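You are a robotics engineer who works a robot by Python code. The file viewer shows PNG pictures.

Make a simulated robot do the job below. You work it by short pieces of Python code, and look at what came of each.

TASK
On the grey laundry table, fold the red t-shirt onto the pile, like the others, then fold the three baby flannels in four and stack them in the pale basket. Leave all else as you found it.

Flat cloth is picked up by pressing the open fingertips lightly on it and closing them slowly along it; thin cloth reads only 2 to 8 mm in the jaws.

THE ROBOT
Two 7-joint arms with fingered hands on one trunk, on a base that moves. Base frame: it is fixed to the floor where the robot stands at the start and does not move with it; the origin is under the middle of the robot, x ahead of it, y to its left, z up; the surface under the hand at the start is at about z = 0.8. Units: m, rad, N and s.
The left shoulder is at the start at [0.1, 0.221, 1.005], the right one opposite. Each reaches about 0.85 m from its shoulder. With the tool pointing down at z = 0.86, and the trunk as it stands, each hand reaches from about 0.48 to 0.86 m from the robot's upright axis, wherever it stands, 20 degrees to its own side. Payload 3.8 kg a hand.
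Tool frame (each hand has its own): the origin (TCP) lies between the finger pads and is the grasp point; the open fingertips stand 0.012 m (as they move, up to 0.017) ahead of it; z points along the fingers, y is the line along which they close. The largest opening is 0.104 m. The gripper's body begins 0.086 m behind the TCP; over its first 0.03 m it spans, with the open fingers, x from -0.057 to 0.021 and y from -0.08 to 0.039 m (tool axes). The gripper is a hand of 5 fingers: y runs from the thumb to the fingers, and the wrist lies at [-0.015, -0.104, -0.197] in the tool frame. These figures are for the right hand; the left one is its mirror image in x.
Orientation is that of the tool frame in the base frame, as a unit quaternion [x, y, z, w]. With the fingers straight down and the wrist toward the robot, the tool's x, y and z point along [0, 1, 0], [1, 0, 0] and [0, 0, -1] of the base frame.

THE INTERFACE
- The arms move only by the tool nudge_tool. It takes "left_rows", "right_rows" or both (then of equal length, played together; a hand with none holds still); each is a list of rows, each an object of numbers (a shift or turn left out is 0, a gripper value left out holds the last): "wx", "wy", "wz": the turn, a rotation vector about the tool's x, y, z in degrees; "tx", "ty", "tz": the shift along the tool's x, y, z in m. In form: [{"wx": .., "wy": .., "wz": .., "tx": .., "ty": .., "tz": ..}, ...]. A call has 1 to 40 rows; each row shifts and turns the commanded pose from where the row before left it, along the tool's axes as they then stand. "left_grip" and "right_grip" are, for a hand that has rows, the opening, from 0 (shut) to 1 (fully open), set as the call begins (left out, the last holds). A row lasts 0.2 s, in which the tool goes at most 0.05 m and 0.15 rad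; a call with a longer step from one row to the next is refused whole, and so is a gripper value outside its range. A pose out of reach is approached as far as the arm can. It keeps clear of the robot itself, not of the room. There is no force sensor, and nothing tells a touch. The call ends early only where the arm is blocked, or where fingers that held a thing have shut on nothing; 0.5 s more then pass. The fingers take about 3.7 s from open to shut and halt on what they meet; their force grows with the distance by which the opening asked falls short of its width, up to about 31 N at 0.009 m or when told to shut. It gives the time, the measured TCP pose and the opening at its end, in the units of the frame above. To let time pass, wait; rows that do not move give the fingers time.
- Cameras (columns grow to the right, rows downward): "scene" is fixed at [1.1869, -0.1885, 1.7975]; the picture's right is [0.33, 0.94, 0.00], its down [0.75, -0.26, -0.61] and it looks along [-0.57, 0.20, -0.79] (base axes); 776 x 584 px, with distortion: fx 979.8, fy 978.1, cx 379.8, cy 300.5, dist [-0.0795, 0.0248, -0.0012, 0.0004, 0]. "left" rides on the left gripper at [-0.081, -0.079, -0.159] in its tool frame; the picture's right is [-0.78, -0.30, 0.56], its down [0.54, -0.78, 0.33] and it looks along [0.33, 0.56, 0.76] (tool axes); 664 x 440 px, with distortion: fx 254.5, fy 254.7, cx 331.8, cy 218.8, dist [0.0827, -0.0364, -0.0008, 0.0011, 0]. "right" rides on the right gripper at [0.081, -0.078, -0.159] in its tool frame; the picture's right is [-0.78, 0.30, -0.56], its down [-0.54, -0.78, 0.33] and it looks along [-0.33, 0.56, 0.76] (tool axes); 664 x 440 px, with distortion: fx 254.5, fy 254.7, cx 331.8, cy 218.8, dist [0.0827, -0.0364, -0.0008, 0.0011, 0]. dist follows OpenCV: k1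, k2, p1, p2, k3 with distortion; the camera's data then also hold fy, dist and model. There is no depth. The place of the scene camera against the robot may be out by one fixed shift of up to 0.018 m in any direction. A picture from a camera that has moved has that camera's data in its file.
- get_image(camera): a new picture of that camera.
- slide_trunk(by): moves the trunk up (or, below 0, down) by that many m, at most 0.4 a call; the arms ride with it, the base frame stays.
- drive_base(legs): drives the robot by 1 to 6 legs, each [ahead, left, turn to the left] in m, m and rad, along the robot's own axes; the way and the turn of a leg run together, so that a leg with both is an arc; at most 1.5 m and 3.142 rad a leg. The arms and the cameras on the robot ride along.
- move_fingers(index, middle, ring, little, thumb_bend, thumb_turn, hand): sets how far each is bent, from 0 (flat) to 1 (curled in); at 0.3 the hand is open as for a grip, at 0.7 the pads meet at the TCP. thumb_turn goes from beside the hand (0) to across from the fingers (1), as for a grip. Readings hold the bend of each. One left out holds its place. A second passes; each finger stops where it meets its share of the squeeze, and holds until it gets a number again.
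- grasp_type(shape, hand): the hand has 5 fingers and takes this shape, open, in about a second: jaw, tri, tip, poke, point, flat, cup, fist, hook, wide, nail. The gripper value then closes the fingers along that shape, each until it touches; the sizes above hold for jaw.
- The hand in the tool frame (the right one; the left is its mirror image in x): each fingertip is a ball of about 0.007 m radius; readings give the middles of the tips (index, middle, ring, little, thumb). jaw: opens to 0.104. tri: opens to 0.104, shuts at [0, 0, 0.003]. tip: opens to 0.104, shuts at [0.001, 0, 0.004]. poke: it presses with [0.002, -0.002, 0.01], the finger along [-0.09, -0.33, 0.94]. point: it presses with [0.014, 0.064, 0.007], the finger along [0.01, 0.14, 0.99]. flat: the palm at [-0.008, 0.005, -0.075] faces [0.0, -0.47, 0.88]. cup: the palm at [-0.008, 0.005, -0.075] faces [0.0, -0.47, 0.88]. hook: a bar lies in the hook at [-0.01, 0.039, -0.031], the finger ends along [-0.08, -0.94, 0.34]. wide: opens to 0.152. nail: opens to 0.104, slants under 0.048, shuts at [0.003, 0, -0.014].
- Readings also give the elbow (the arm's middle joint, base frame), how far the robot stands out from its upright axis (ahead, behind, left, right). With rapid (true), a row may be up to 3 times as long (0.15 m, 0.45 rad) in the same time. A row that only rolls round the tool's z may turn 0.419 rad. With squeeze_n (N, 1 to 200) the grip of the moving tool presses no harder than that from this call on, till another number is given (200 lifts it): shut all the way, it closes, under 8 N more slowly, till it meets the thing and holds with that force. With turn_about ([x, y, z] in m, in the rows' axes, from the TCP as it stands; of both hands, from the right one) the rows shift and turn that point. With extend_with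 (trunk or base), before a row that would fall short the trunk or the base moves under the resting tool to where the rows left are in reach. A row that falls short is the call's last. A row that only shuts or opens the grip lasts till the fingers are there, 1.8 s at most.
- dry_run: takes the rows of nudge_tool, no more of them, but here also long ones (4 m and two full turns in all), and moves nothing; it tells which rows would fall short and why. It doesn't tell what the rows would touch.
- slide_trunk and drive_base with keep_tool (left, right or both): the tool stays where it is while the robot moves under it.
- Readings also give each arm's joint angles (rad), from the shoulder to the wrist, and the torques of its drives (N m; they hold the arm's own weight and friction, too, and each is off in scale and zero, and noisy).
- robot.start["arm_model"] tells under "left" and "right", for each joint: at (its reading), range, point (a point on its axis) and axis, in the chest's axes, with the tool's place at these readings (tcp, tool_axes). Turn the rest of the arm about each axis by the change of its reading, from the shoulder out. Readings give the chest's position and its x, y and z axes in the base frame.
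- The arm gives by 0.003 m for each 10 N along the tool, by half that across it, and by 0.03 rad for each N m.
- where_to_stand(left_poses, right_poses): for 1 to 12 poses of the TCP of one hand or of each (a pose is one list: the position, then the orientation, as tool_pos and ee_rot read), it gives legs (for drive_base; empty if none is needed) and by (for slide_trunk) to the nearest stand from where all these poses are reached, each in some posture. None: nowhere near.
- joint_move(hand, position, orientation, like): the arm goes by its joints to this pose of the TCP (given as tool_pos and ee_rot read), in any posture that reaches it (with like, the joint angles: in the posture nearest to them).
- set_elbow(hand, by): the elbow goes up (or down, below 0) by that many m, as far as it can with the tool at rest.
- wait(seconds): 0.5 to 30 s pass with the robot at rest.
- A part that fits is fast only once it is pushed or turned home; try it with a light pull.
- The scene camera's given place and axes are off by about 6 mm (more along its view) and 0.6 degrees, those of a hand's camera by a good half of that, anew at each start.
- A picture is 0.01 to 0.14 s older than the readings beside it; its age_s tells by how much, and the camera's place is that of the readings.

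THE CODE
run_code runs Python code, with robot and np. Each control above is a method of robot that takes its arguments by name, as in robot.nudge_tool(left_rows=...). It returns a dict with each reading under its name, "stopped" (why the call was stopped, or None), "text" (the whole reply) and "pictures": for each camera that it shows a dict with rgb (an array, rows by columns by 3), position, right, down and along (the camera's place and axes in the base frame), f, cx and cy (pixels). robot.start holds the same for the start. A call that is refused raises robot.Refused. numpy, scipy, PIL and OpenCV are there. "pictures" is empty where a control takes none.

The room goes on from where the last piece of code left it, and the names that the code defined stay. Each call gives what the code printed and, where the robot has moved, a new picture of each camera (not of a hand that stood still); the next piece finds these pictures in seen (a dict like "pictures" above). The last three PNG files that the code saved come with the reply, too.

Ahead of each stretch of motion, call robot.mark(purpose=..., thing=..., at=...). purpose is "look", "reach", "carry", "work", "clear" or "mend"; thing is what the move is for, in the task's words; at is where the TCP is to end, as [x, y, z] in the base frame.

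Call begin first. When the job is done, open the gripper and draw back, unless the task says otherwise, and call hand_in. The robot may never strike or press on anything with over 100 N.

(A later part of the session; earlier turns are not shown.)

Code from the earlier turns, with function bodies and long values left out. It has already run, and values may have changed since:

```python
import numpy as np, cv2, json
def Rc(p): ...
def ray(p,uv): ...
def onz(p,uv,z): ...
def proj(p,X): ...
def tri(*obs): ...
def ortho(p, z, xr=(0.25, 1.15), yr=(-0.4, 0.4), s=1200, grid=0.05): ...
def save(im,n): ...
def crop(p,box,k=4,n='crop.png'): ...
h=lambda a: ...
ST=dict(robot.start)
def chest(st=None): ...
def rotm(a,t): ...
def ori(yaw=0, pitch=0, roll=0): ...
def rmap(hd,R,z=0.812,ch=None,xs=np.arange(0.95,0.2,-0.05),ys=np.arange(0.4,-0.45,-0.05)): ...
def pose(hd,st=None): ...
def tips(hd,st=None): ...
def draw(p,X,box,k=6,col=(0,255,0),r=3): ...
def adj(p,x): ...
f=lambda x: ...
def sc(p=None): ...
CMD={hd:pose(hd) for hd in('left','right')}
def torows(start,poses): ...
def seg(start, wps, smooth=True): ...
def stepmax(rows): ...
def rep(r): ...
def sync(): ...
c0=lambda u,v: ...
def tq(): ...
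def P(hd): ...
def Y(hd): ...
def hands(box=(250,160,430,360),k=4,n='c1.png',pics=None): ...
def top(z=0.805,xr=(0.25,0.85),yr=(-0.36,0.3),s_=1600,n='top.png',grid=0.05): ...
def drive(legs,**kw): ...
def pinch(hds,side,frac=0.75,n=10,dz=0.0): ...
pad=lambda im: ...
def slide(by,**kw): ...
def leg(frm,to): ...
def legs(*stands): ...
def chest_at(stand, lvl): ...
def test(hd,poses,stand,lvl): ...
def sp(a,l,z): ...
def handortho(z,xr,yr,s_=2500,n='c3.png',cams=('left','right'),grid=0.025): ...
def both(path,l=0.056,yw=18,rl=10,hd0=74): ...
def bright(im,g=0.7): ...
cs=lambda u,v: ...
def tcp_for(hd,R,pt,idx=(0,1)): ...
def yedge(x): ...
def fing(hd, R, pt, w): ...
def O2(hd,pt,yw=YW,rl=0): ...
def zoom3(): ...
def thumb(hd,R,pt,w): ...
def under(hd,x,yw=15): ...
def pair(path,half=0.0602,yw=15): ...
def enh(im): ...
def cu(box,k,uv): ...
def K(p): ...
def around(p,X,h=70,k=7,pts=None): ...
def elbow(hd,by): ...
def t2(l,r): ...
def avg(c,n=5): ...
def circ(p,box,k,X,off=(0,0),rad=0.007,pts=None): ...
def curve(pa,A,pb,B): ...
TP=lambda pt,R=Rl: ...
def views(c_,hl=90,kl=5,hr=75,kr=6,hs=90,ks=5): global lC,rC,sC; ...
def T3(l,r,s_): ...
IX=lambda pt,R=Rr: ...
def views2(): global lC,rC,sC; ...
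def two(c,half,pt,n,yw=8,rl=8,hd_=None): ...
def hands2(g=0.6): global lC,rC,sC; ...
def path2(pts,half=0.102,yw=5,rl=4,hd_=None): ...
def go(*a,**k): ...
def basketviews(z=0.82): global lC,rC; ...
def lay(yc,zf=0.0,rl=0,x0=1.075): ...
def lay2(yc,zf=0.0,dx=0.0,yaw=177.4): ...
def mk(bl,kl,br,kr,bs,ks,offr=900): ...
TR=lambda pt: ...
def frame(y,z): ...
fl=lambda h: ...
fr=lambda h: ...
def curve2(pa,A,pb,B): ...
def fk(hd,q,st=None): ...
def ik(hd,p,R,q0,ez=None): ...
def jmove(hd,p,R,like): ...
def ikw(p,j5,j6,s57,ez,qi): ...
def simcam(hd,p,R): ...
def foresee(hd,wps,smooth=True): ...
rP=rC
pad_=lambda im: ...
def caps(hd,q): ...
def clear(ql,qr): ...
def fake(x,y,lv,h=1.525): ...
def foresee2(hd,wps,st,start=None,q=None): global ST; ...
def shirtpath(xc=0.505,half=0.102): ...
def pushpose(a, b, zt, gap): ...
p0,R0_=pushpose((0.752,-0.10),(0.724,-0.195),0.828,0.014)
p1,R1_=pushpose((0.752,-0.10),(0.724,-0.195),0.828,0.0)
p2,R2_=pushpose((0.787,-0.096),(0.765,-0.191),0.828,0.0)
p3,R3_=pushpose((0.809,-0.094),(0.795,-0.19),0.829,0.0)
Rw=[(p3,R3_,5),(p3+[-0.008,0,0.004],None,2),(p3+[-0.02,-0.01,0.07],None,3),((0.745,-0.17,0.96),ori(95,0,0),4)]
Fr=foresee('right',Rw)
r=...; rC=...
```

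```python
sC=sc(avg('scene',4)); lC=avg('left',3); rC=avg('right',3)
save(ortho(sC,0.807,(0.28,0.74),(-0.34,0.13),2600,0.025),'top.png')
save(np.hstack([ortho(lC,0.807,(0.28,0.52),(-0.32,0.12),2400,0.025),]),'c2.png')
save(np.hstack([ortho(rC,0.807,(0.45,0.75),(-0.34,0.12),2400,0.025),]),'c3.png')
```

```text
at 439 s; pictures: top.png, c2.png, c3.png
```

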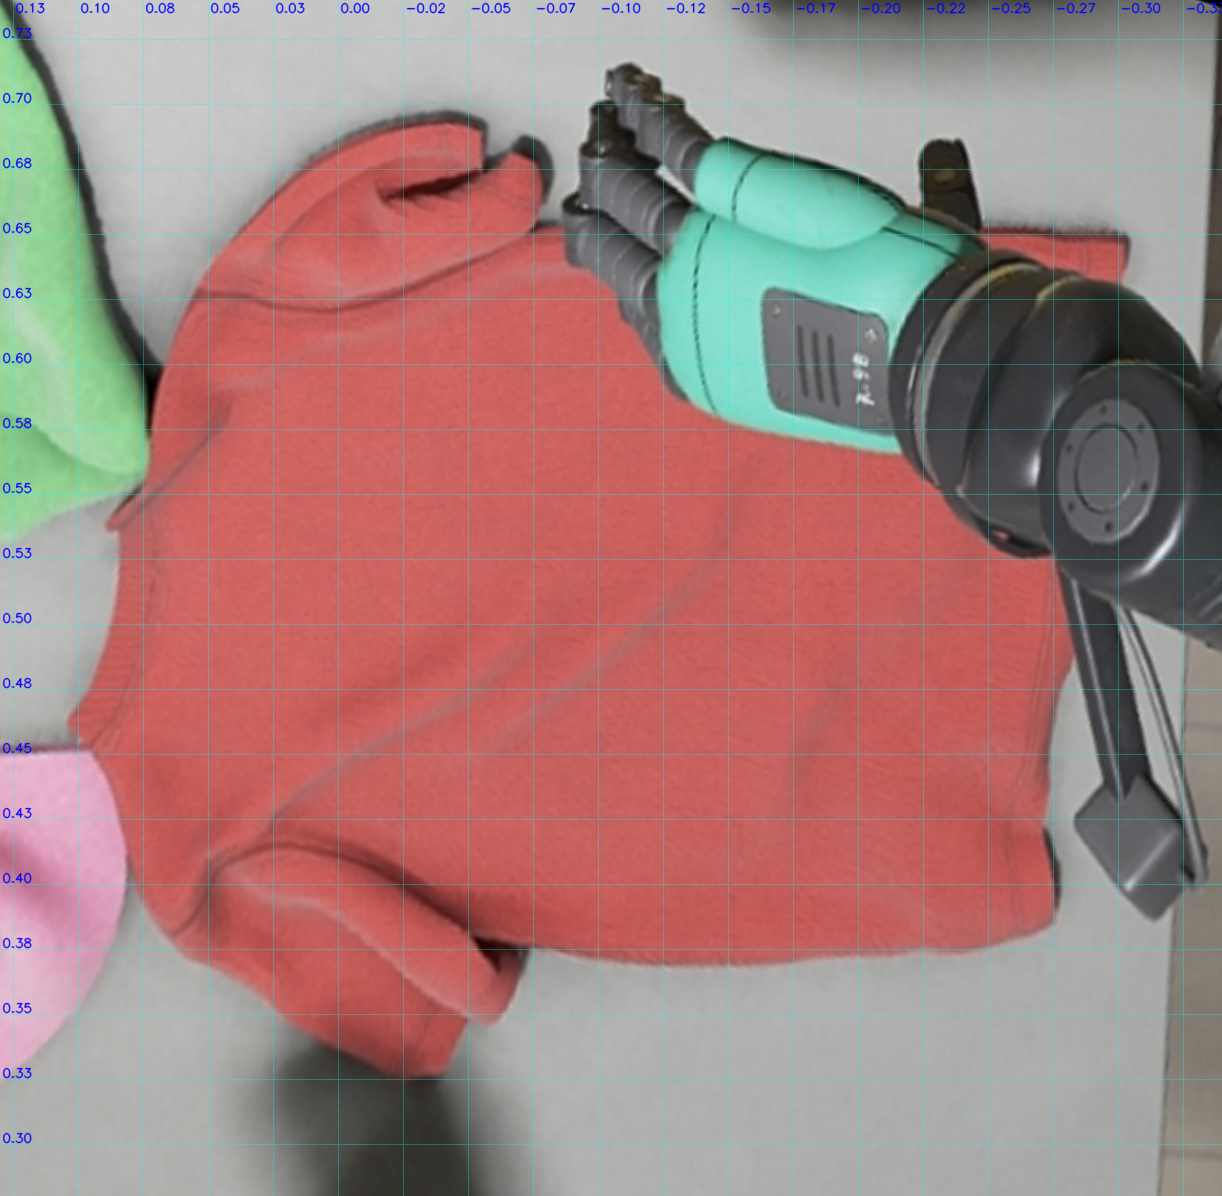

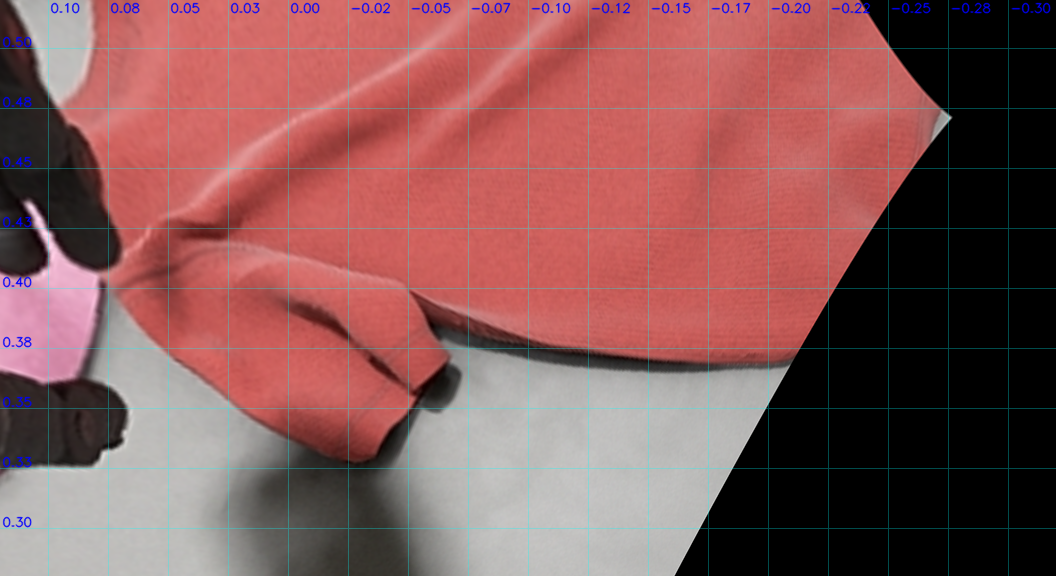

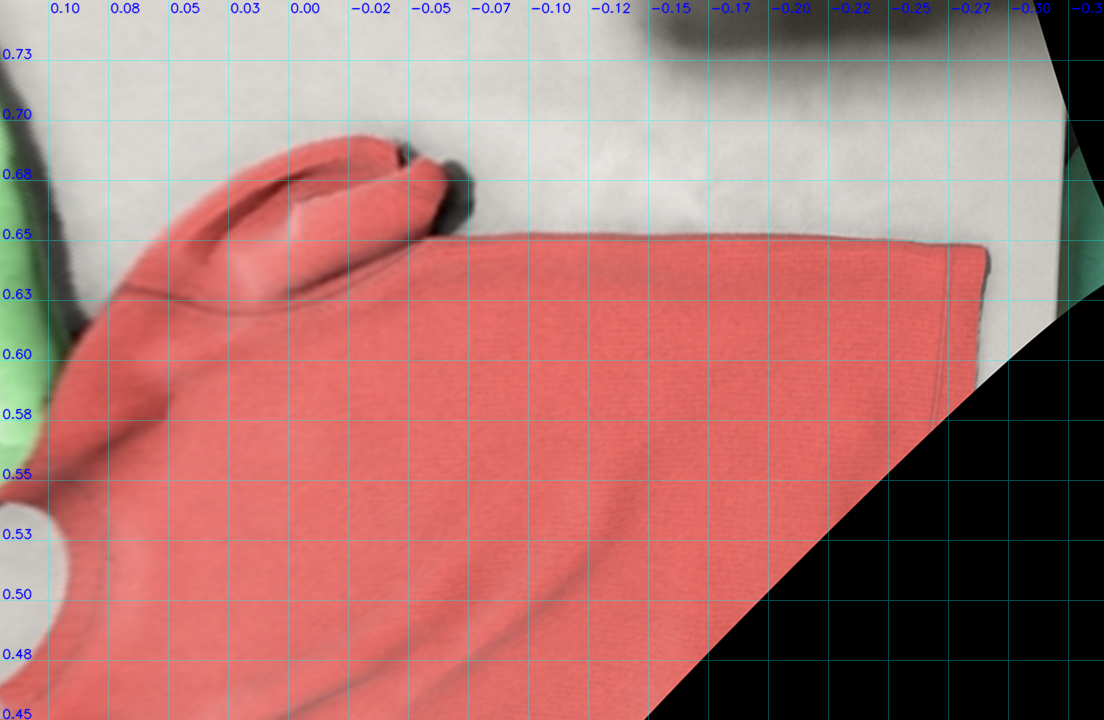

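```python
OLs=ori(-15,0,0); ORh=ori(172,0,0)
Lw=[((0.340,-0.002,0.90),ori(-3,0,4),8),((0.343,-0.002,0.845),OLs,9)]
Rw=[((0.58,-0.215,0.945),ori(130,0,0),7),((0.41,-0.245,0.885),ori(168,0,0),7),((0.392,-0.247,0.85),ORh,3)]
Fl=foresee('left',Lw); Fr=foresee('right',Rw); print(Fl[-1].round(2)); print(Fr[[6,13,-1]].round(2),min(clear(a[4:],b[4:]) for a,b in zip(Fl,Fr)))
r=go(left=Lw,right=Rw,dry=True)
if 'every row is in reach' in r['text'] and Fr[:,2].min()>0.97 and Fr[:,9].min()>-1.92 and Fl[:,9].min()>-1.92 and Fl[:,2].min()>0.93:
    robot.mark(purpose='reach',thing='red t-shirt, left sleeve and left hem corner',at=[0.343,-0.002,0.815])
    r=go(left=Lw,right=Rw,lg=0.025/0.104,rg=0.030/0.104); print(ST['left_elbow'],ST['right_elbow'],ST['right_joint angles'])
    lC=avg('left',2); rC=avg('right',2); sC=sc()
    save(np.hstack([bright(crop(lC,(270,170,470,350),4,None),0.7),bright(crop(rC,(170,170,390,350),4,None),0.7)]),'c2.png')
    handortho(0.808,(0.30,0.48),(-0.32,-0.17),4000,cams=('right','scene'))
```

```text
[ 0.25 -0.29  1.05  0.    1.63  0.28 -0.97  0.34  1.64 -1.72 -1.72]
[[ 0.96 -0.4   1.07  0.    1.73  0.89 -1.3   2.22  1.31 -1.23  0.62]
 [ 0.83 -0.32  1.04  0.    1.64  0.38 -1.41  1.89  1.41 -1.07  0.09]
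 [ 0.82 -0.32  1.02  0.    1.58  0.32 -1.46  1.82  1.39 -1.02  0.  ]] 0.08363931887924211
{'left_rows': array([0.007, 0.03 ]), 'right_rows': array([0.031, 0.095])}
every row is in reach
left fingertips at the last pose, as now bent (base frame): [[0.361, -0.013, 0.84], [0.366, 0.003, 0.84], [0.371, 0.02, 0.844], [0.377, 0.033, 0.856], [0.323, 0.004, 0.841]]
right fingertips at the last pose, as now bent (base frame): [[0.346, -0.246, 0.844], [0.348, -0.229, 0.844], [0.35, -0.212, 0.848], [0.351, -0.198, 0.863], [0.44, -0.253, 0.845]]
t 443.0 stopped None base [0.5114, -0.6606, 1.525]
  left [ 0.3434 -0.0017  0.8445] dev mm [ 0.4  0.3 -0.5] deg [ 0.1 -0.1 -0.2] w 0.0243 [0.6, 0.61, 0.6, 0.6, 0.61, 1.0]
  right [ 0.393  -0.2471  0.8477] dev mm [ 1.  -0.1 -2.3] deg [ 0.2 -0.  -0. ] w 0.0295 [0.58, 0.58, 0.58, 0.59, 0.59, 1.0]
[0.2531, -0.29, 1.048] [0.8179, -0.3221, 1.0209] [1.578, 0.328, -1.457, 1.826, 1.381, -1.016, 0.0]
at 443 s; pictures: scene, right, left, c2.png, c3.png
```

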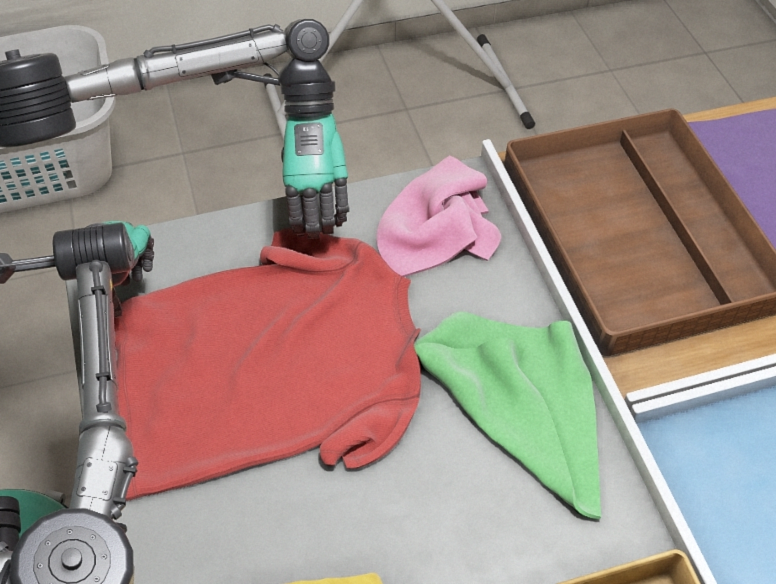

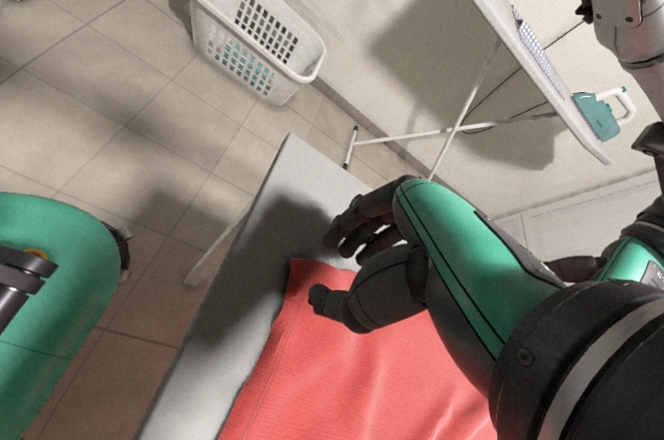

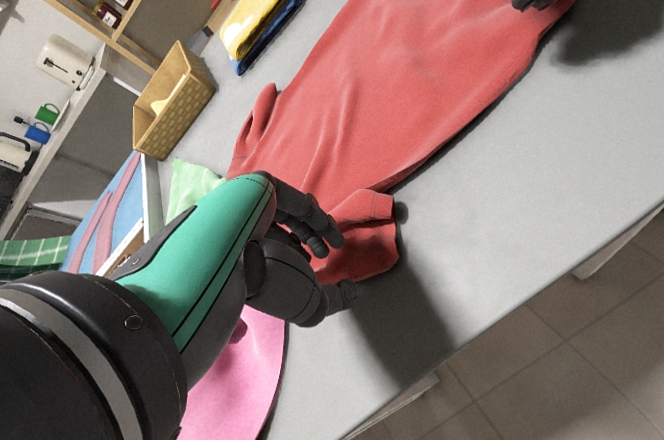

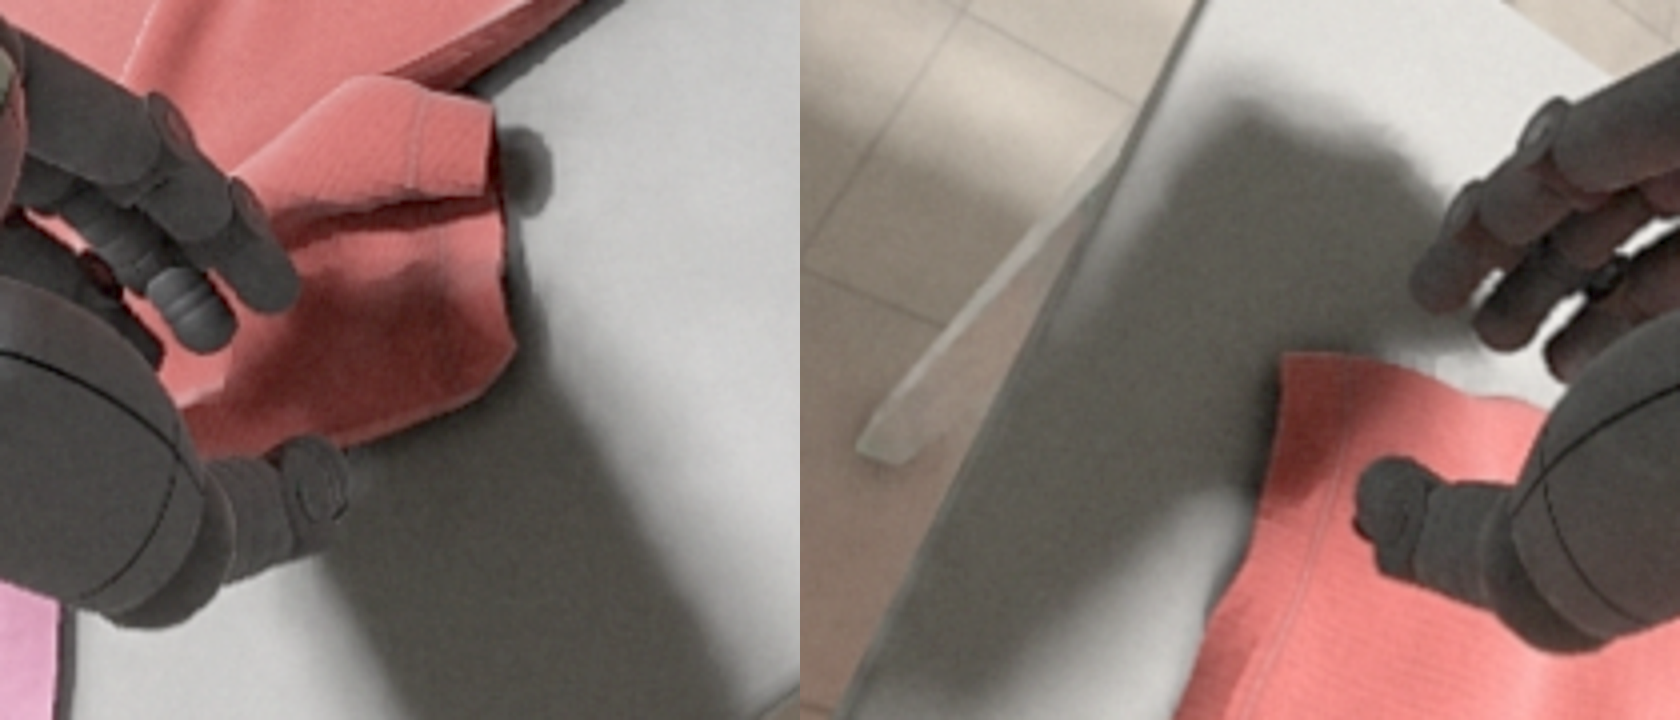

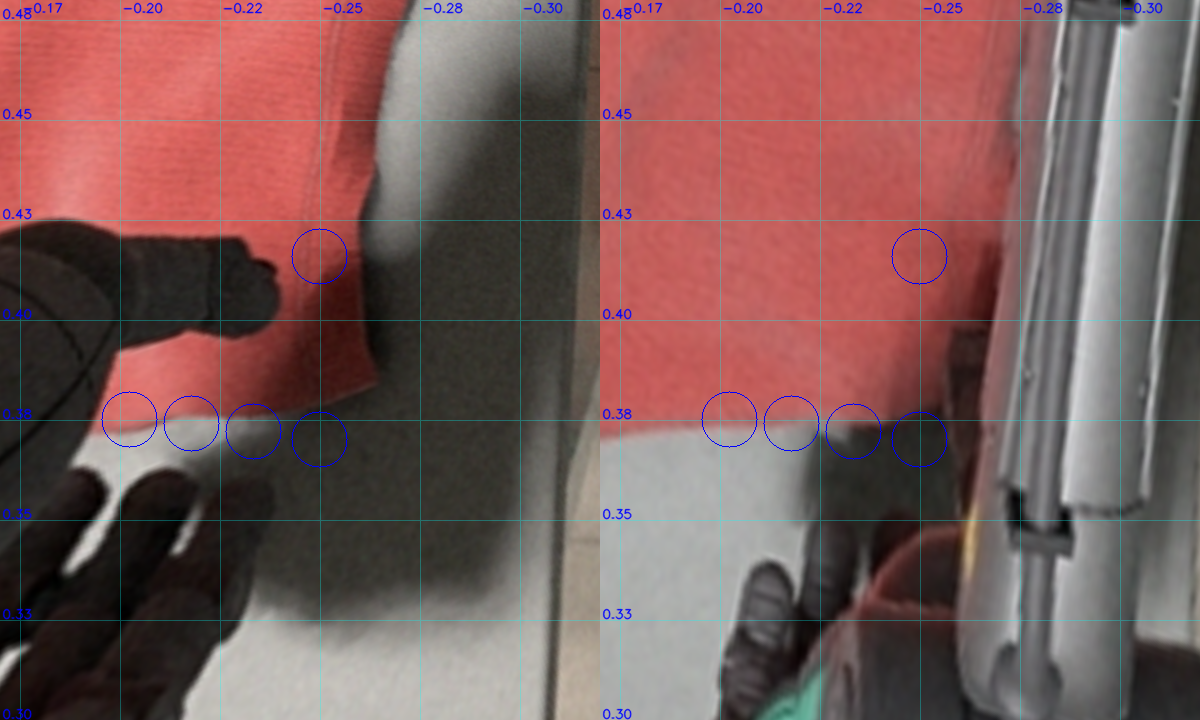

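```python
OLs=ori(-15,0,0); ORh=ori(184,0,0)
Lw=[((0.3425,-0.004,0.824),OLs,3),((0.3425,-0.004,0.815),None,3)]; Rw=[((0.388,-0.243,0.825),ORh,3),((0.388,-0.243,0.816),None,3)]
r=go(left=Lw,right=Rw); tq(); print(ST['left_joint angles'])
lC=avg('left',2); rC=avg('right',2)
save(np.hstack([bright(crop(lC,(270,170,470,350),4,None),0.6),bright(crop(rC,(220,170,420,350),4,None),0.6)]),'c2.png')
```

```text
t 444.7 stopped None base [0.5114, -0.6606, 1.525]
  left [ 0.3432 -0.0035  0.8149] dev mm [ 0.7  0.5 -0.1] deg [ 0.1 -0.2 -0.2] w 0.0243 [0.61, 0.61, 0.6, 0.6, 0.61, 1.0]
  right [ 0.3888 -0.2431  0.8156] dev mm [ 0.8 -0.1 -0.4] deg [ 0.1 -0.2  0.1] w 0.0303 [0.58, 0.58, 0.58, 0.59, 0.58, 1.0]
    left [18.13, 1.07, 1.83, 4.0, 0.73, -0.09, 0.04] tipz [0.8031 0.8037 0.8082 0.8194 0.8046]
    right [14.14, -1.44, 6.3, 1.26, 0.06, 0.35, -0.08] tipz [0.8043 0.8049 0.8085 0.8209 0.8058]
[1.59, 0.262, -0.946, 0.305, 1.604, -1.684, -1.773]
at 445 s; pictures: scene, right, left, c2.png
```

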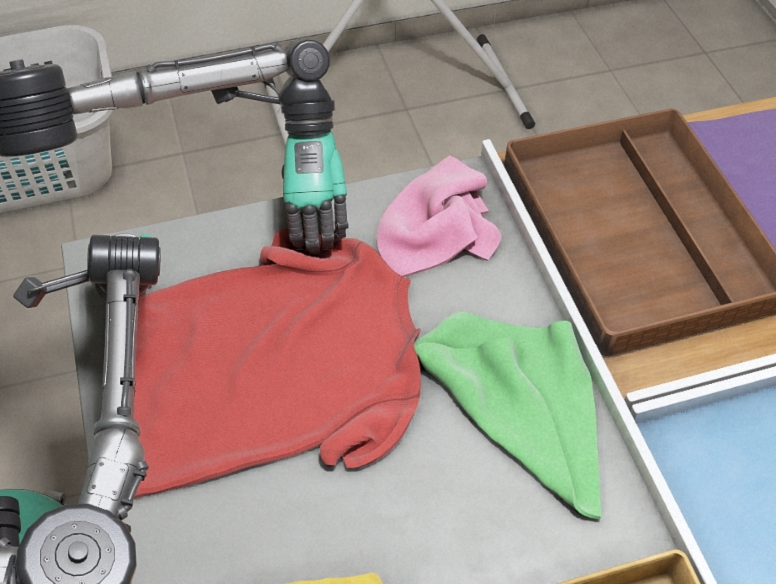

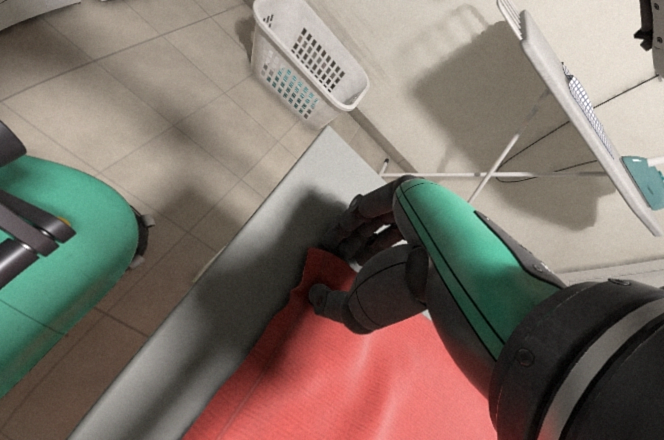

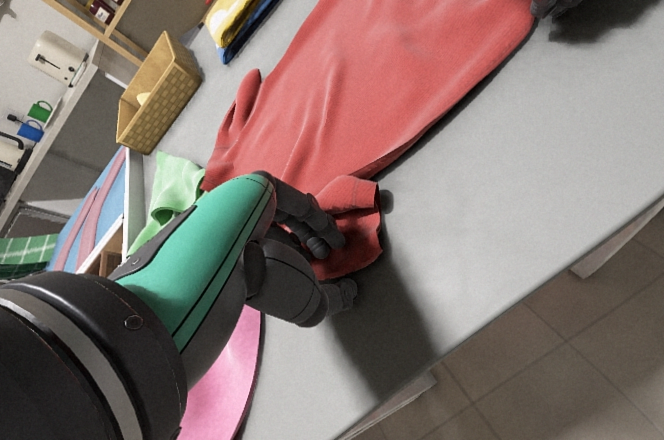

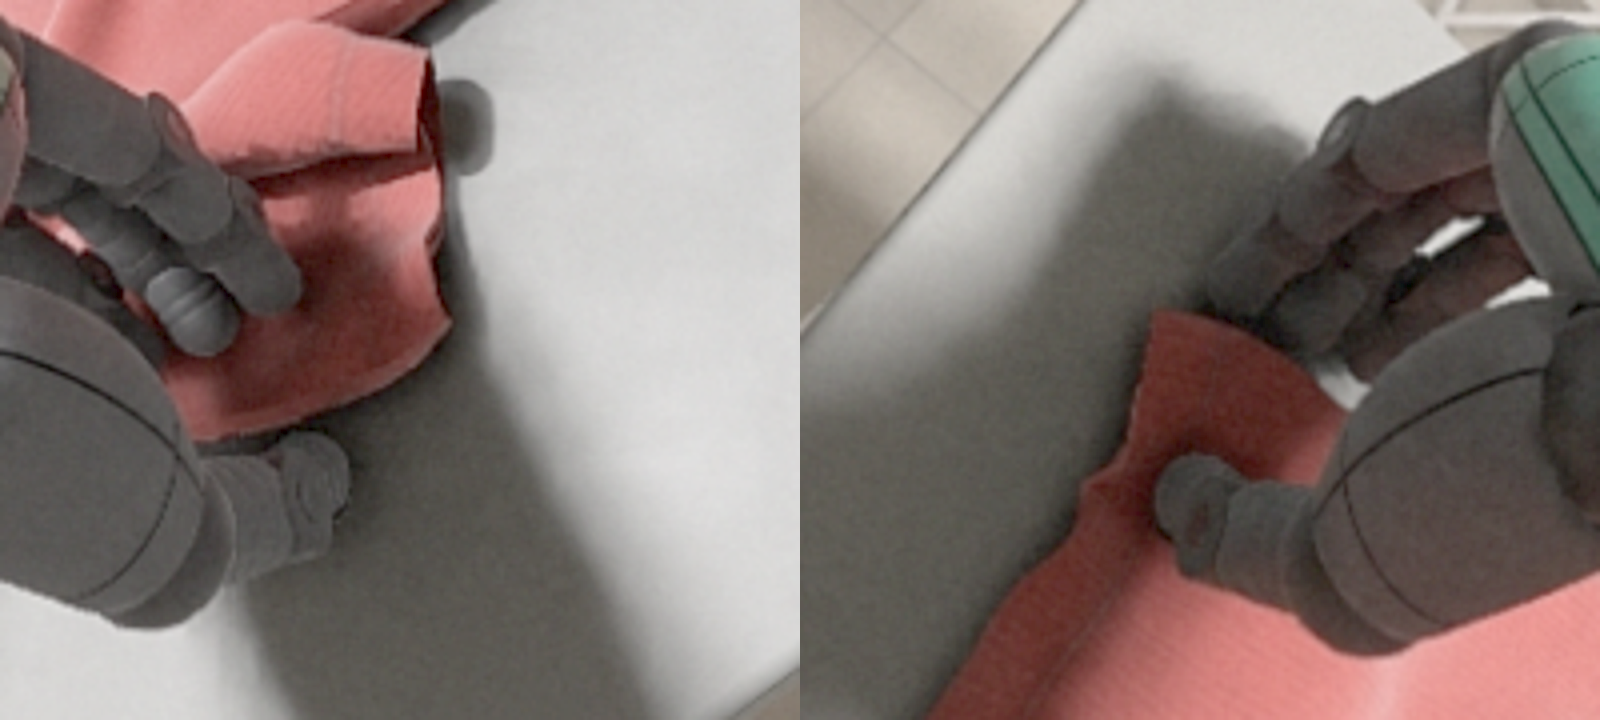

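```python
r=go(left=[(P('left')+[0,0,-0.002],None,1)],right=[(P('right')+[0,0,-0.002],None,1)])
r=pinch(['left','right'],[1,-1]); tq()
lC=avg('left',2); rC=avg('right',2)
save(np.hstack([bright(crop(lC,(270,170,470,350),4,None),0.6),bright(crop(rC,(220,170,420,350),4,None),0.6)]),'c2.png')
Lw=[((0.345,0.0,0.85),ori(-10,0,14),3),((0.36,0.003,0.895),ori(-4,0,24),3),((0.42,0.0,0.925),ori(4,-5,30),4),((0.485,-0.003,0.90),ori(10,-10,28),3),((0.535,-0.005,0.845),ori(14,-12,22),4)]
print(foresee('left',Lw)[::2].round(2))
```

```text
t 445.3 stopped None base [0.5114, -0.6606, 1.525]
  left [ 0.3438 -0.0039  0.8143] dev mm [1.3 0.1 1.3] deg [ 0.1 -0.2 -0.2] w 0.0243 [0.61, 0.61, 0.6, 0.6, 0.61, 1.0]
  right [ 0.3886 -0.2432  0.8151] dev mm [ 0.6 -0.2  1.1] deg [ 0.3 -0.2  0.1] w 0.0312 [0.58, 0.58, 0.58, 0.59, 0.57, 1.0]
t 447.6 stopped None base [0.5114, -0.6606, 1.525]
  left [ 0.3517 -0.0065  0.8147] dev mm [ 0.4 -0.1  1.7] deg [ 0.3 -0.2 -0.2] w 0.0 [0.7, 0.71, 0.72, 0.72, 0.7, 1.0]
  right [ 0.4004 -0.2427  0.8148] dev mm [ 0.7 -0.5  0.8] deg [ 0.2 -0.1  0.1] w 0.0 [0.68, 0.71, 0.72, 0.72, 0.69, 1.0]
    left [16.55, 0.28, 2.23, 3.58, 0.65, 0.11, -0.02] tipz [0.8043 0.8034 0.8078 0.8195 0.804 ]
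    right [12.96, -0.35, 6.06, 1.09, -0.08, 0.44, -0.13] tipz [0.8032 0.8037 0.8067 0.8196 0.8059]
[[ 0.21 -0.31  1.01  0.    1.47  0.43 -0.9   0.69  1.62 -1.61 -1.61]
 [ 0.17 -0.33  0.99  0.    1.37  0.59 -0.84  1.03  1.63 -1.47 -1.5 ]
 [ 0.14 -0.35  0.99  0.    1.34  0.67 -0.8   1.23  1.59 -1.36 -1.38]
 [ 0.14 -0.35  0.99  0.    1.33  0.7  -0.81  1.38  1.51 -1.28 -1.24]
 [ 0.14 -0.34  1.    0.    1.37  0.67 -0.85  1.48  1.37 -1.24 -1.05]
 [ 0.17 -0.33  1.    0.    1.41  0.59 -0.92  1.51  1.22 -1.25 -0.87]
 [ 0.2  -0.31  1.    0.    1.44  0.46 -1.01  1.45  1.09 -1.27 -0.72]
 [ 0.23 -0.31  1.    0.    1.44  0.36 -1.05  1.36  1.04 -1.27 -0.65]
 [ 0.26 -0.3   0.99  0.    1.43  0.28 -1.08  1.26  1.02 -1.25 -0.6 ]]
at 448 s; pictures: scene, right, left, c2.png
```

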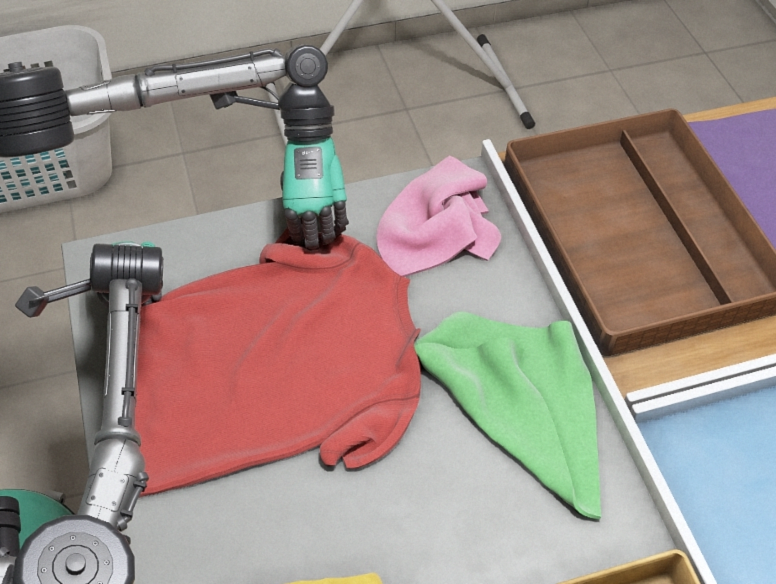

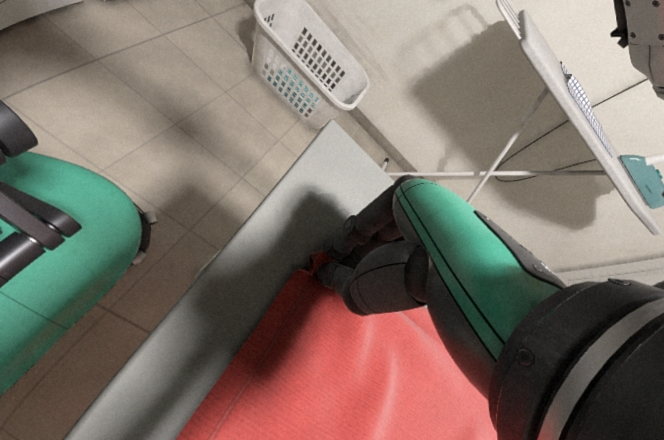

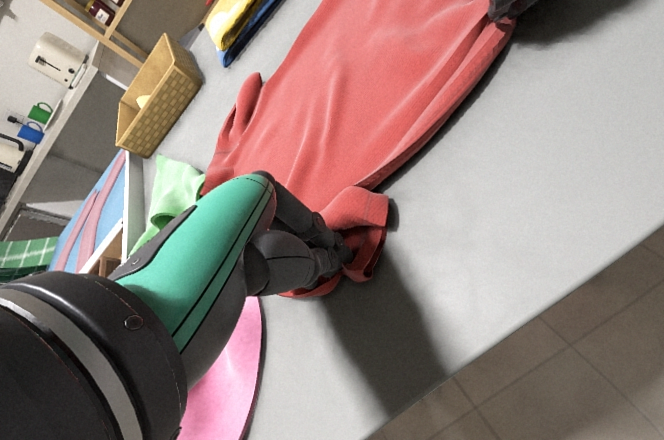

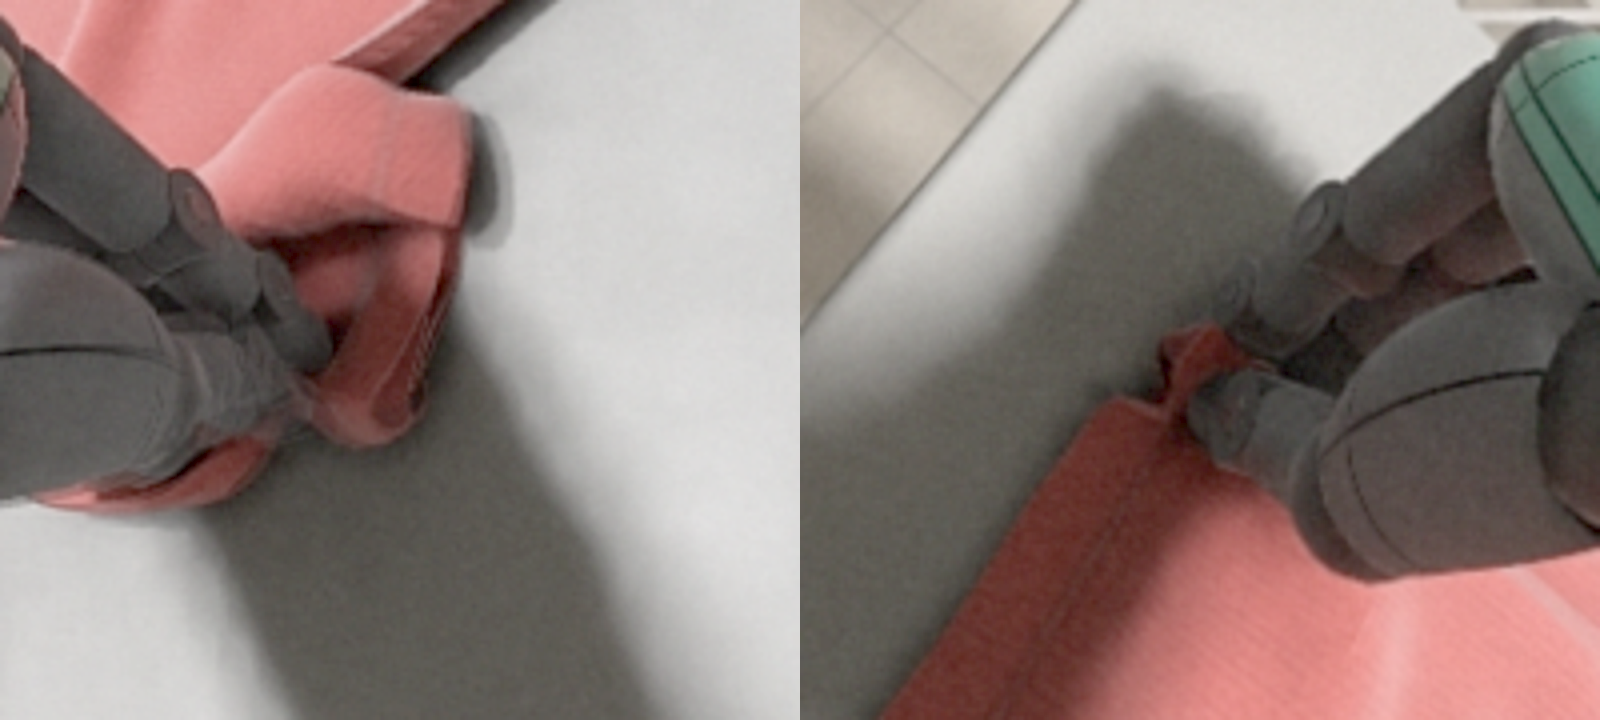

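```python
robot.mark(purpose='work',thing='red t-shirt, fold the left side in',at=[0.535,-0.005,0.84])
Lw=[((0.338,0.0,0.845),ori(-10,0,14),3),((0.338,0.006,0.885),ori(-4,4,24),4)]
Rw=[((0.402,-0.245,0.832),None,3),((0.408,-0.247,0.852),ori(182,0,0),4)]
r=go(left=Lw,right=Rw); print(ST['left_elbow'])
lC=avg('left',2); rC=avg('right',2); sC=sc()
save(np.hstack([bright(crop(lC,(260,0,600,340),3,None),0.6),bright(crop(rC,(230,190,400,360),6,None),0.55)]),'c2.png')
```

```text
t 450.2 stopped None base [0.5114, -0.6606, 1.525]
  left [0.3378 0.006  0.8852] dev mm [-0.2  0.   0.2] deg [-0.1  0.3 -0.1] w 0.0 [0.71, 0.71, 0.71, 0.71, 0.73, 1.0]
  right [ 0.4083 -0.2469  0.8499] dev mm [ 0.3  0.1 -2.1] deg [ 0.2  0.  -0.1] w 0.0 [0.66, 0.71, 0.72, 0.72, 0.7, 1.0]
[0.1241, -0.359, 0.9901]
at 451 s; pictures: scene, right, left
```

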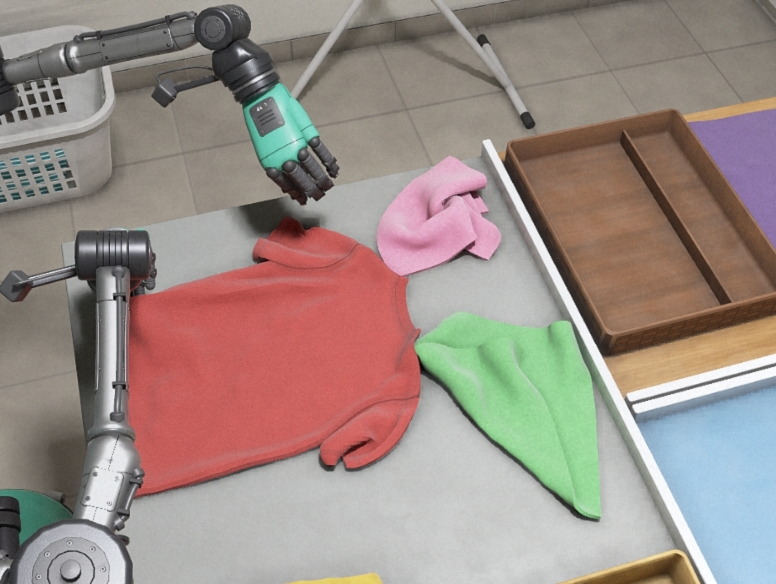

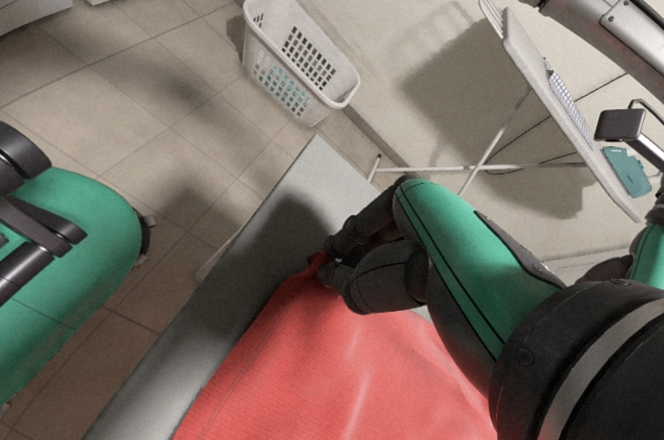

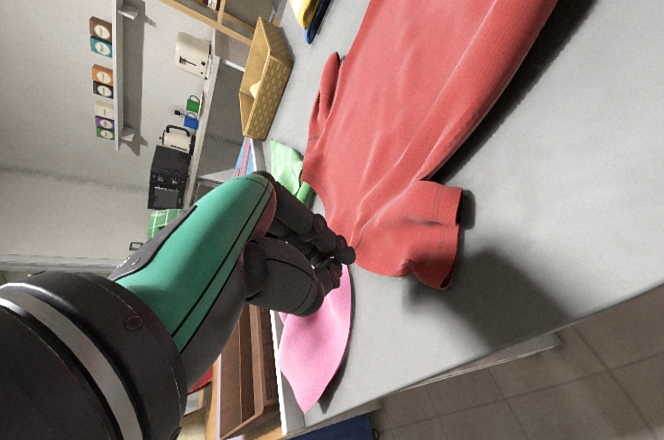

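```python
lC=avg('left',3); sC=sc(avg('scene',3))
save(np.hstack([ortho(p_,0.81,(0.27,0.46),(-0.12,0.10),4000,0.025) for p_ in (sC,lC)]),'c3.png')
save(np.hstack([bright(crop(lC,(340,150,490,310),6,None),0.7),bright(crop(sC,(230,190,390,310),8,None),0.7)]),'c2.png')
for n,a,b in(('cuff top corner',(287,218),(445,288)),('cuff mid',(270,238),(459,226)),('cuff low',(253,255),(462,188))): print(n,tri((sC,a),(lC,b)))
```

```text
cuff top corner (array([ 0.3068, -0.0164,  0.8044]), [0.0002, 0.0002])
cuff mid (array([ 0.3363, -0.0515,  0.8059]), [0.0041, 0.0041])
cuff low (array([ 0.357 , -0.0763,  0.8076]), [0.0001, 0.0001])
at 453 s; pictures: c3.png
```

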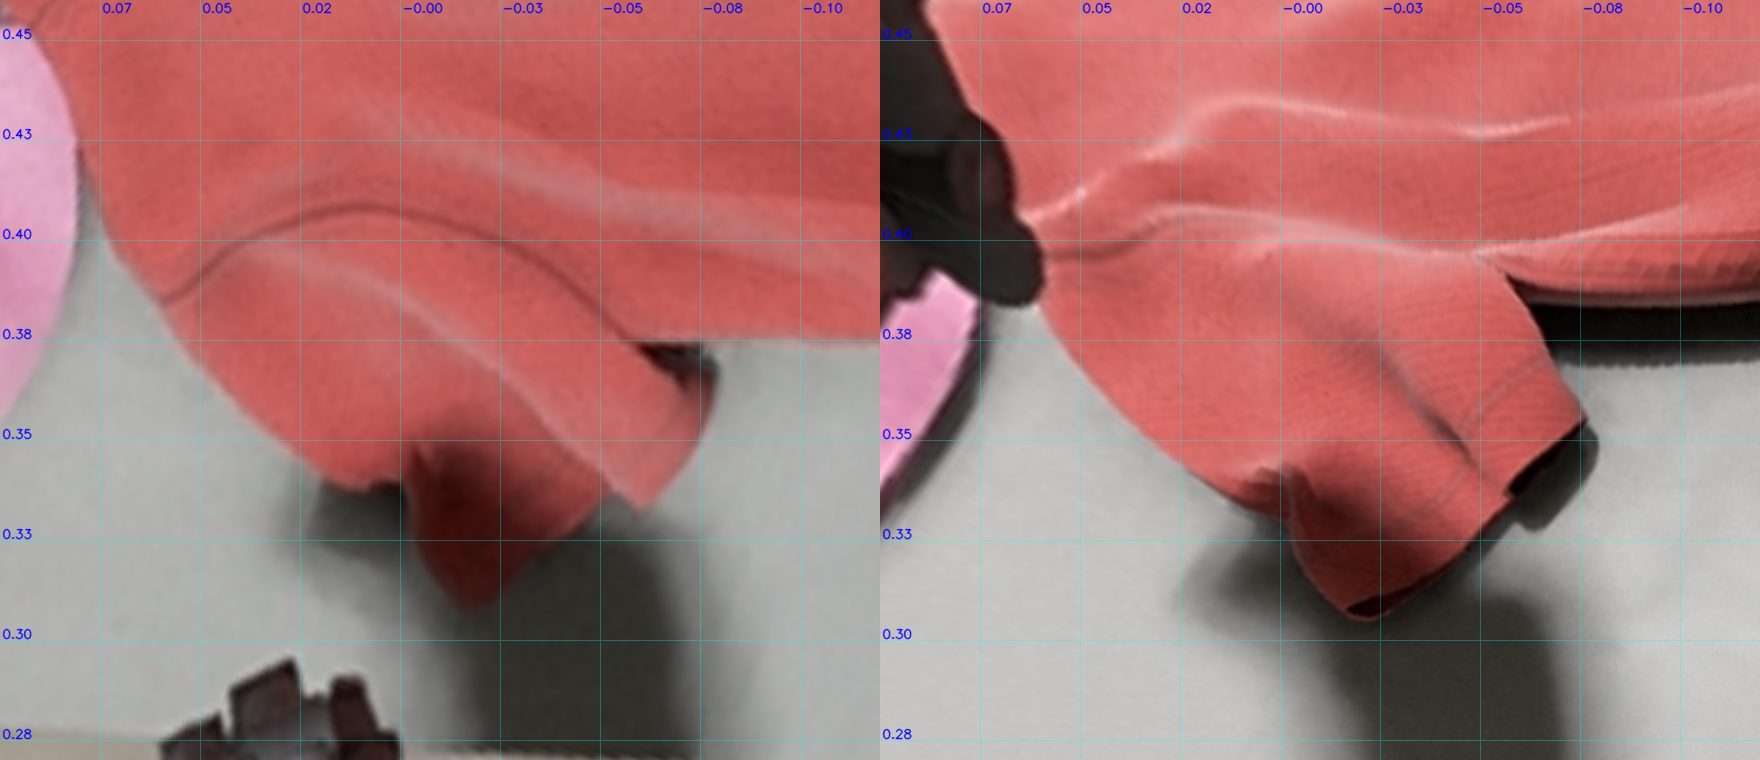

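```python
robot.mark(purpose='mend',thing='red t-shirt, left cuff',at=[0.331,-0.029,0.813])
OLs=ori(35,0,0)
Lw=[((0.331,-0.027,0.86),ori(28,0,4),6),((0.331,-0.029,0.826),OLs,3),((0.331,-0.029,0.8125),None,3)]
print(foresee('left',Lw)[-1].round(2))
r=go(left=Lw,lg=0.031/0.104); tq()
lC=avg('left',2); a=bright(crop(lC,(270,170,470,350),4,None),0.6)
if pose('left')[0][2]-CMD['left'][0][2]>0.0008:
    r=pinch(['left'],[1]); tq(); lC=avg('left',2)
save(np.hstack([a,bright(crop(lC,(270,170,470,350),4,None),0.6)]),'c2.png')
```

```text
[ 0.11 -0.38  0.98  0.    1.22  0.82 -0.91  1.42  1.47 -1.14 -0.52]
t 455.8 stopped None base [0.5114, -0.6606, 1.525]
  left [ 0.3314 -0.0282  0.8143] dev mm [0.4 0.8 1.8] deg [ 0.1 -0.1 -0.4] w 0.0325 [0.58, 0.59, 0.58, 0.58, 0.58, 1.0]
  right [ 0.4083 -0.247   0.8495] dev mm [ 0.3  0.  -2.5] deg [0.2 0.  0.1] w 0.0 [0.66, 0.71, 0.72, 0.72, 0.7, 1.0]
    left [12.7, 3.82, 5.71, 2.91, 0.26, 0.24, -0.02] tipz [0.8033 0.8045 0.8075 0.8196 0.804 ]
    right [14.47, -0.97, 7.91, 1.1, 0.21, 0.61, -0.04] tipz [0.8368 0.8382 0.8422 0.8542 0.8401]
t 458.2 stopped None base [0.5114, -0.6606, 1.525]
  left [ 0.3418 -0.0221  0.815 ] dev mm [ 0.8 -0.1  2.5] deg [ 0.2 -0.4 -0.4] w 0.0037 [0.64, 0.72, 0.71, 0.7, 0.73, 1.0]
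  right [ 0.4082 -0.2474  0.8502] dev mm [ 0.2 -0.4 -1.8] deg [0.2 0.  0.1] w 0.0 [0.66, 0.71, 0.72, 0.72, 0.7, 1.0]
    left [12.43, 3.23, 4.97, 2.45, -0.01, 0.37, -0.09] tipz [0.8032 0.8072 0.8079 0.8191 0.8102]
    right [14.77, -0.83, 7.62, 1.37, 0.21, 0.64, -0.04] tipz [0.8375 0.8389 0.8429 0.8549 0.8408]
at 458 s; pictures: scene, left, c2.png
```

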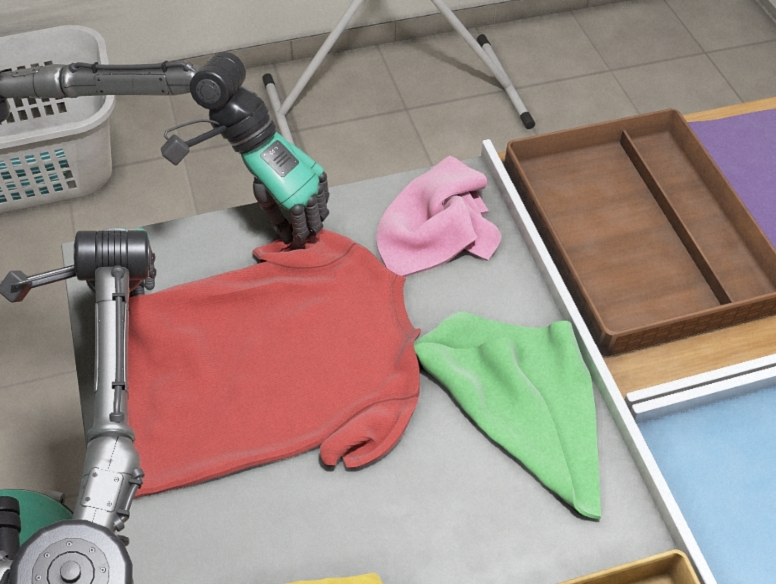

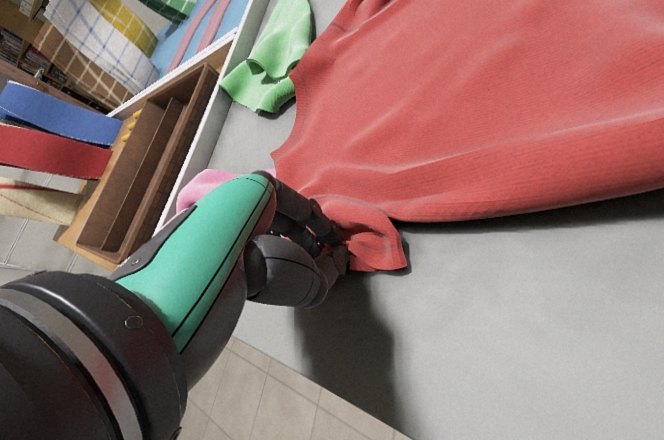

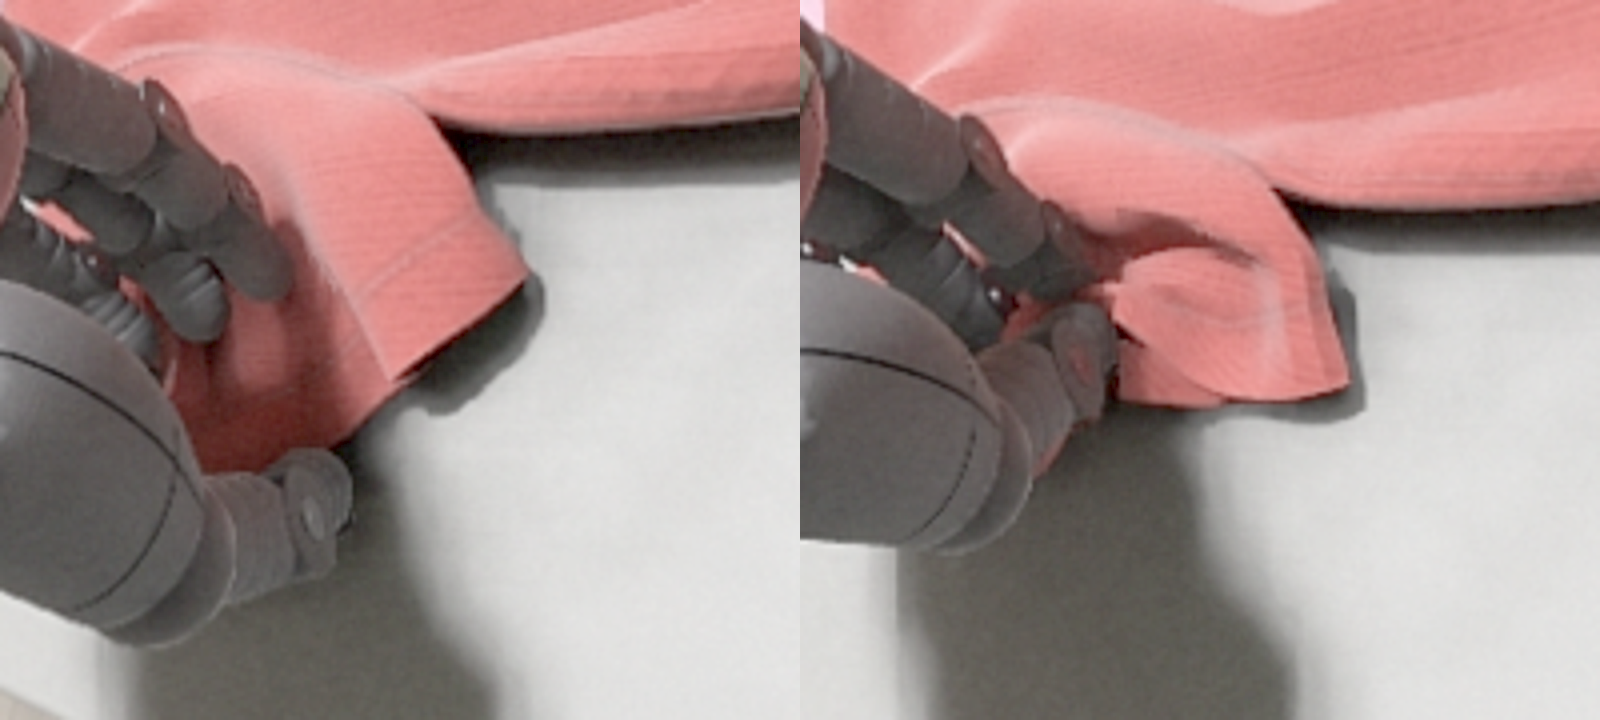

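```python
robot.mark(purpose='work',thing='red t-shirt, fold the left side in',at=[0.505,-0.02,0.835])
Lw=[((0.352,-0.018,0.85),ori(30,0,3),3),((0.385,-0.014,0.885),ori(20,-3,8),3),((0.43,-0.012,0.90),ori(10,-6,12),3)]
Rw=[((0.414,-0.247,0.852),None,3),((0.424,-0.248,0.852),None,3),((0.436,-0.248,0.85),ori(180,4,0),3)]
print(foresee('left',Lw)[-1].round(2))
r=go(left=Lw,right=Rw); print(ST['left_elbow'])
lC=avg('left',1); rC=avg('right',1); sC=sc()
save(bright(crop(sC,(90,170,440,400),4,None),0.8),'c2.png')
```

```text
[ 0.18 -0.32  1.02  0.    1.5   0.55 -1.01  1.3   1.43 -1.35 -0.8 ]
t 460.5 stopped None base [0.5114, -0.6606, 1.525]
  left [ 0.4303 -0.0125  0.8997] dev mm [ 0.3 -0.5 -0.3] deg [-0.1  0.2 -0.4] w 0.0008 [0.62, 0.73, 0.71, 0.71, 0.77, 1.0]
  right [ 0.4365 -0.2482  0.8484] dev mm [ 0.5 -0.2 -1.6] deg [ 0.2 -0.2 -0.1] w 0.0 [0.67, 0.71, 0.72, 0.72, 0.7, 1.0]
[0.178, -0.3171, 1.0169]
at 461 s; pictures: scene, right, left, c2.png
```

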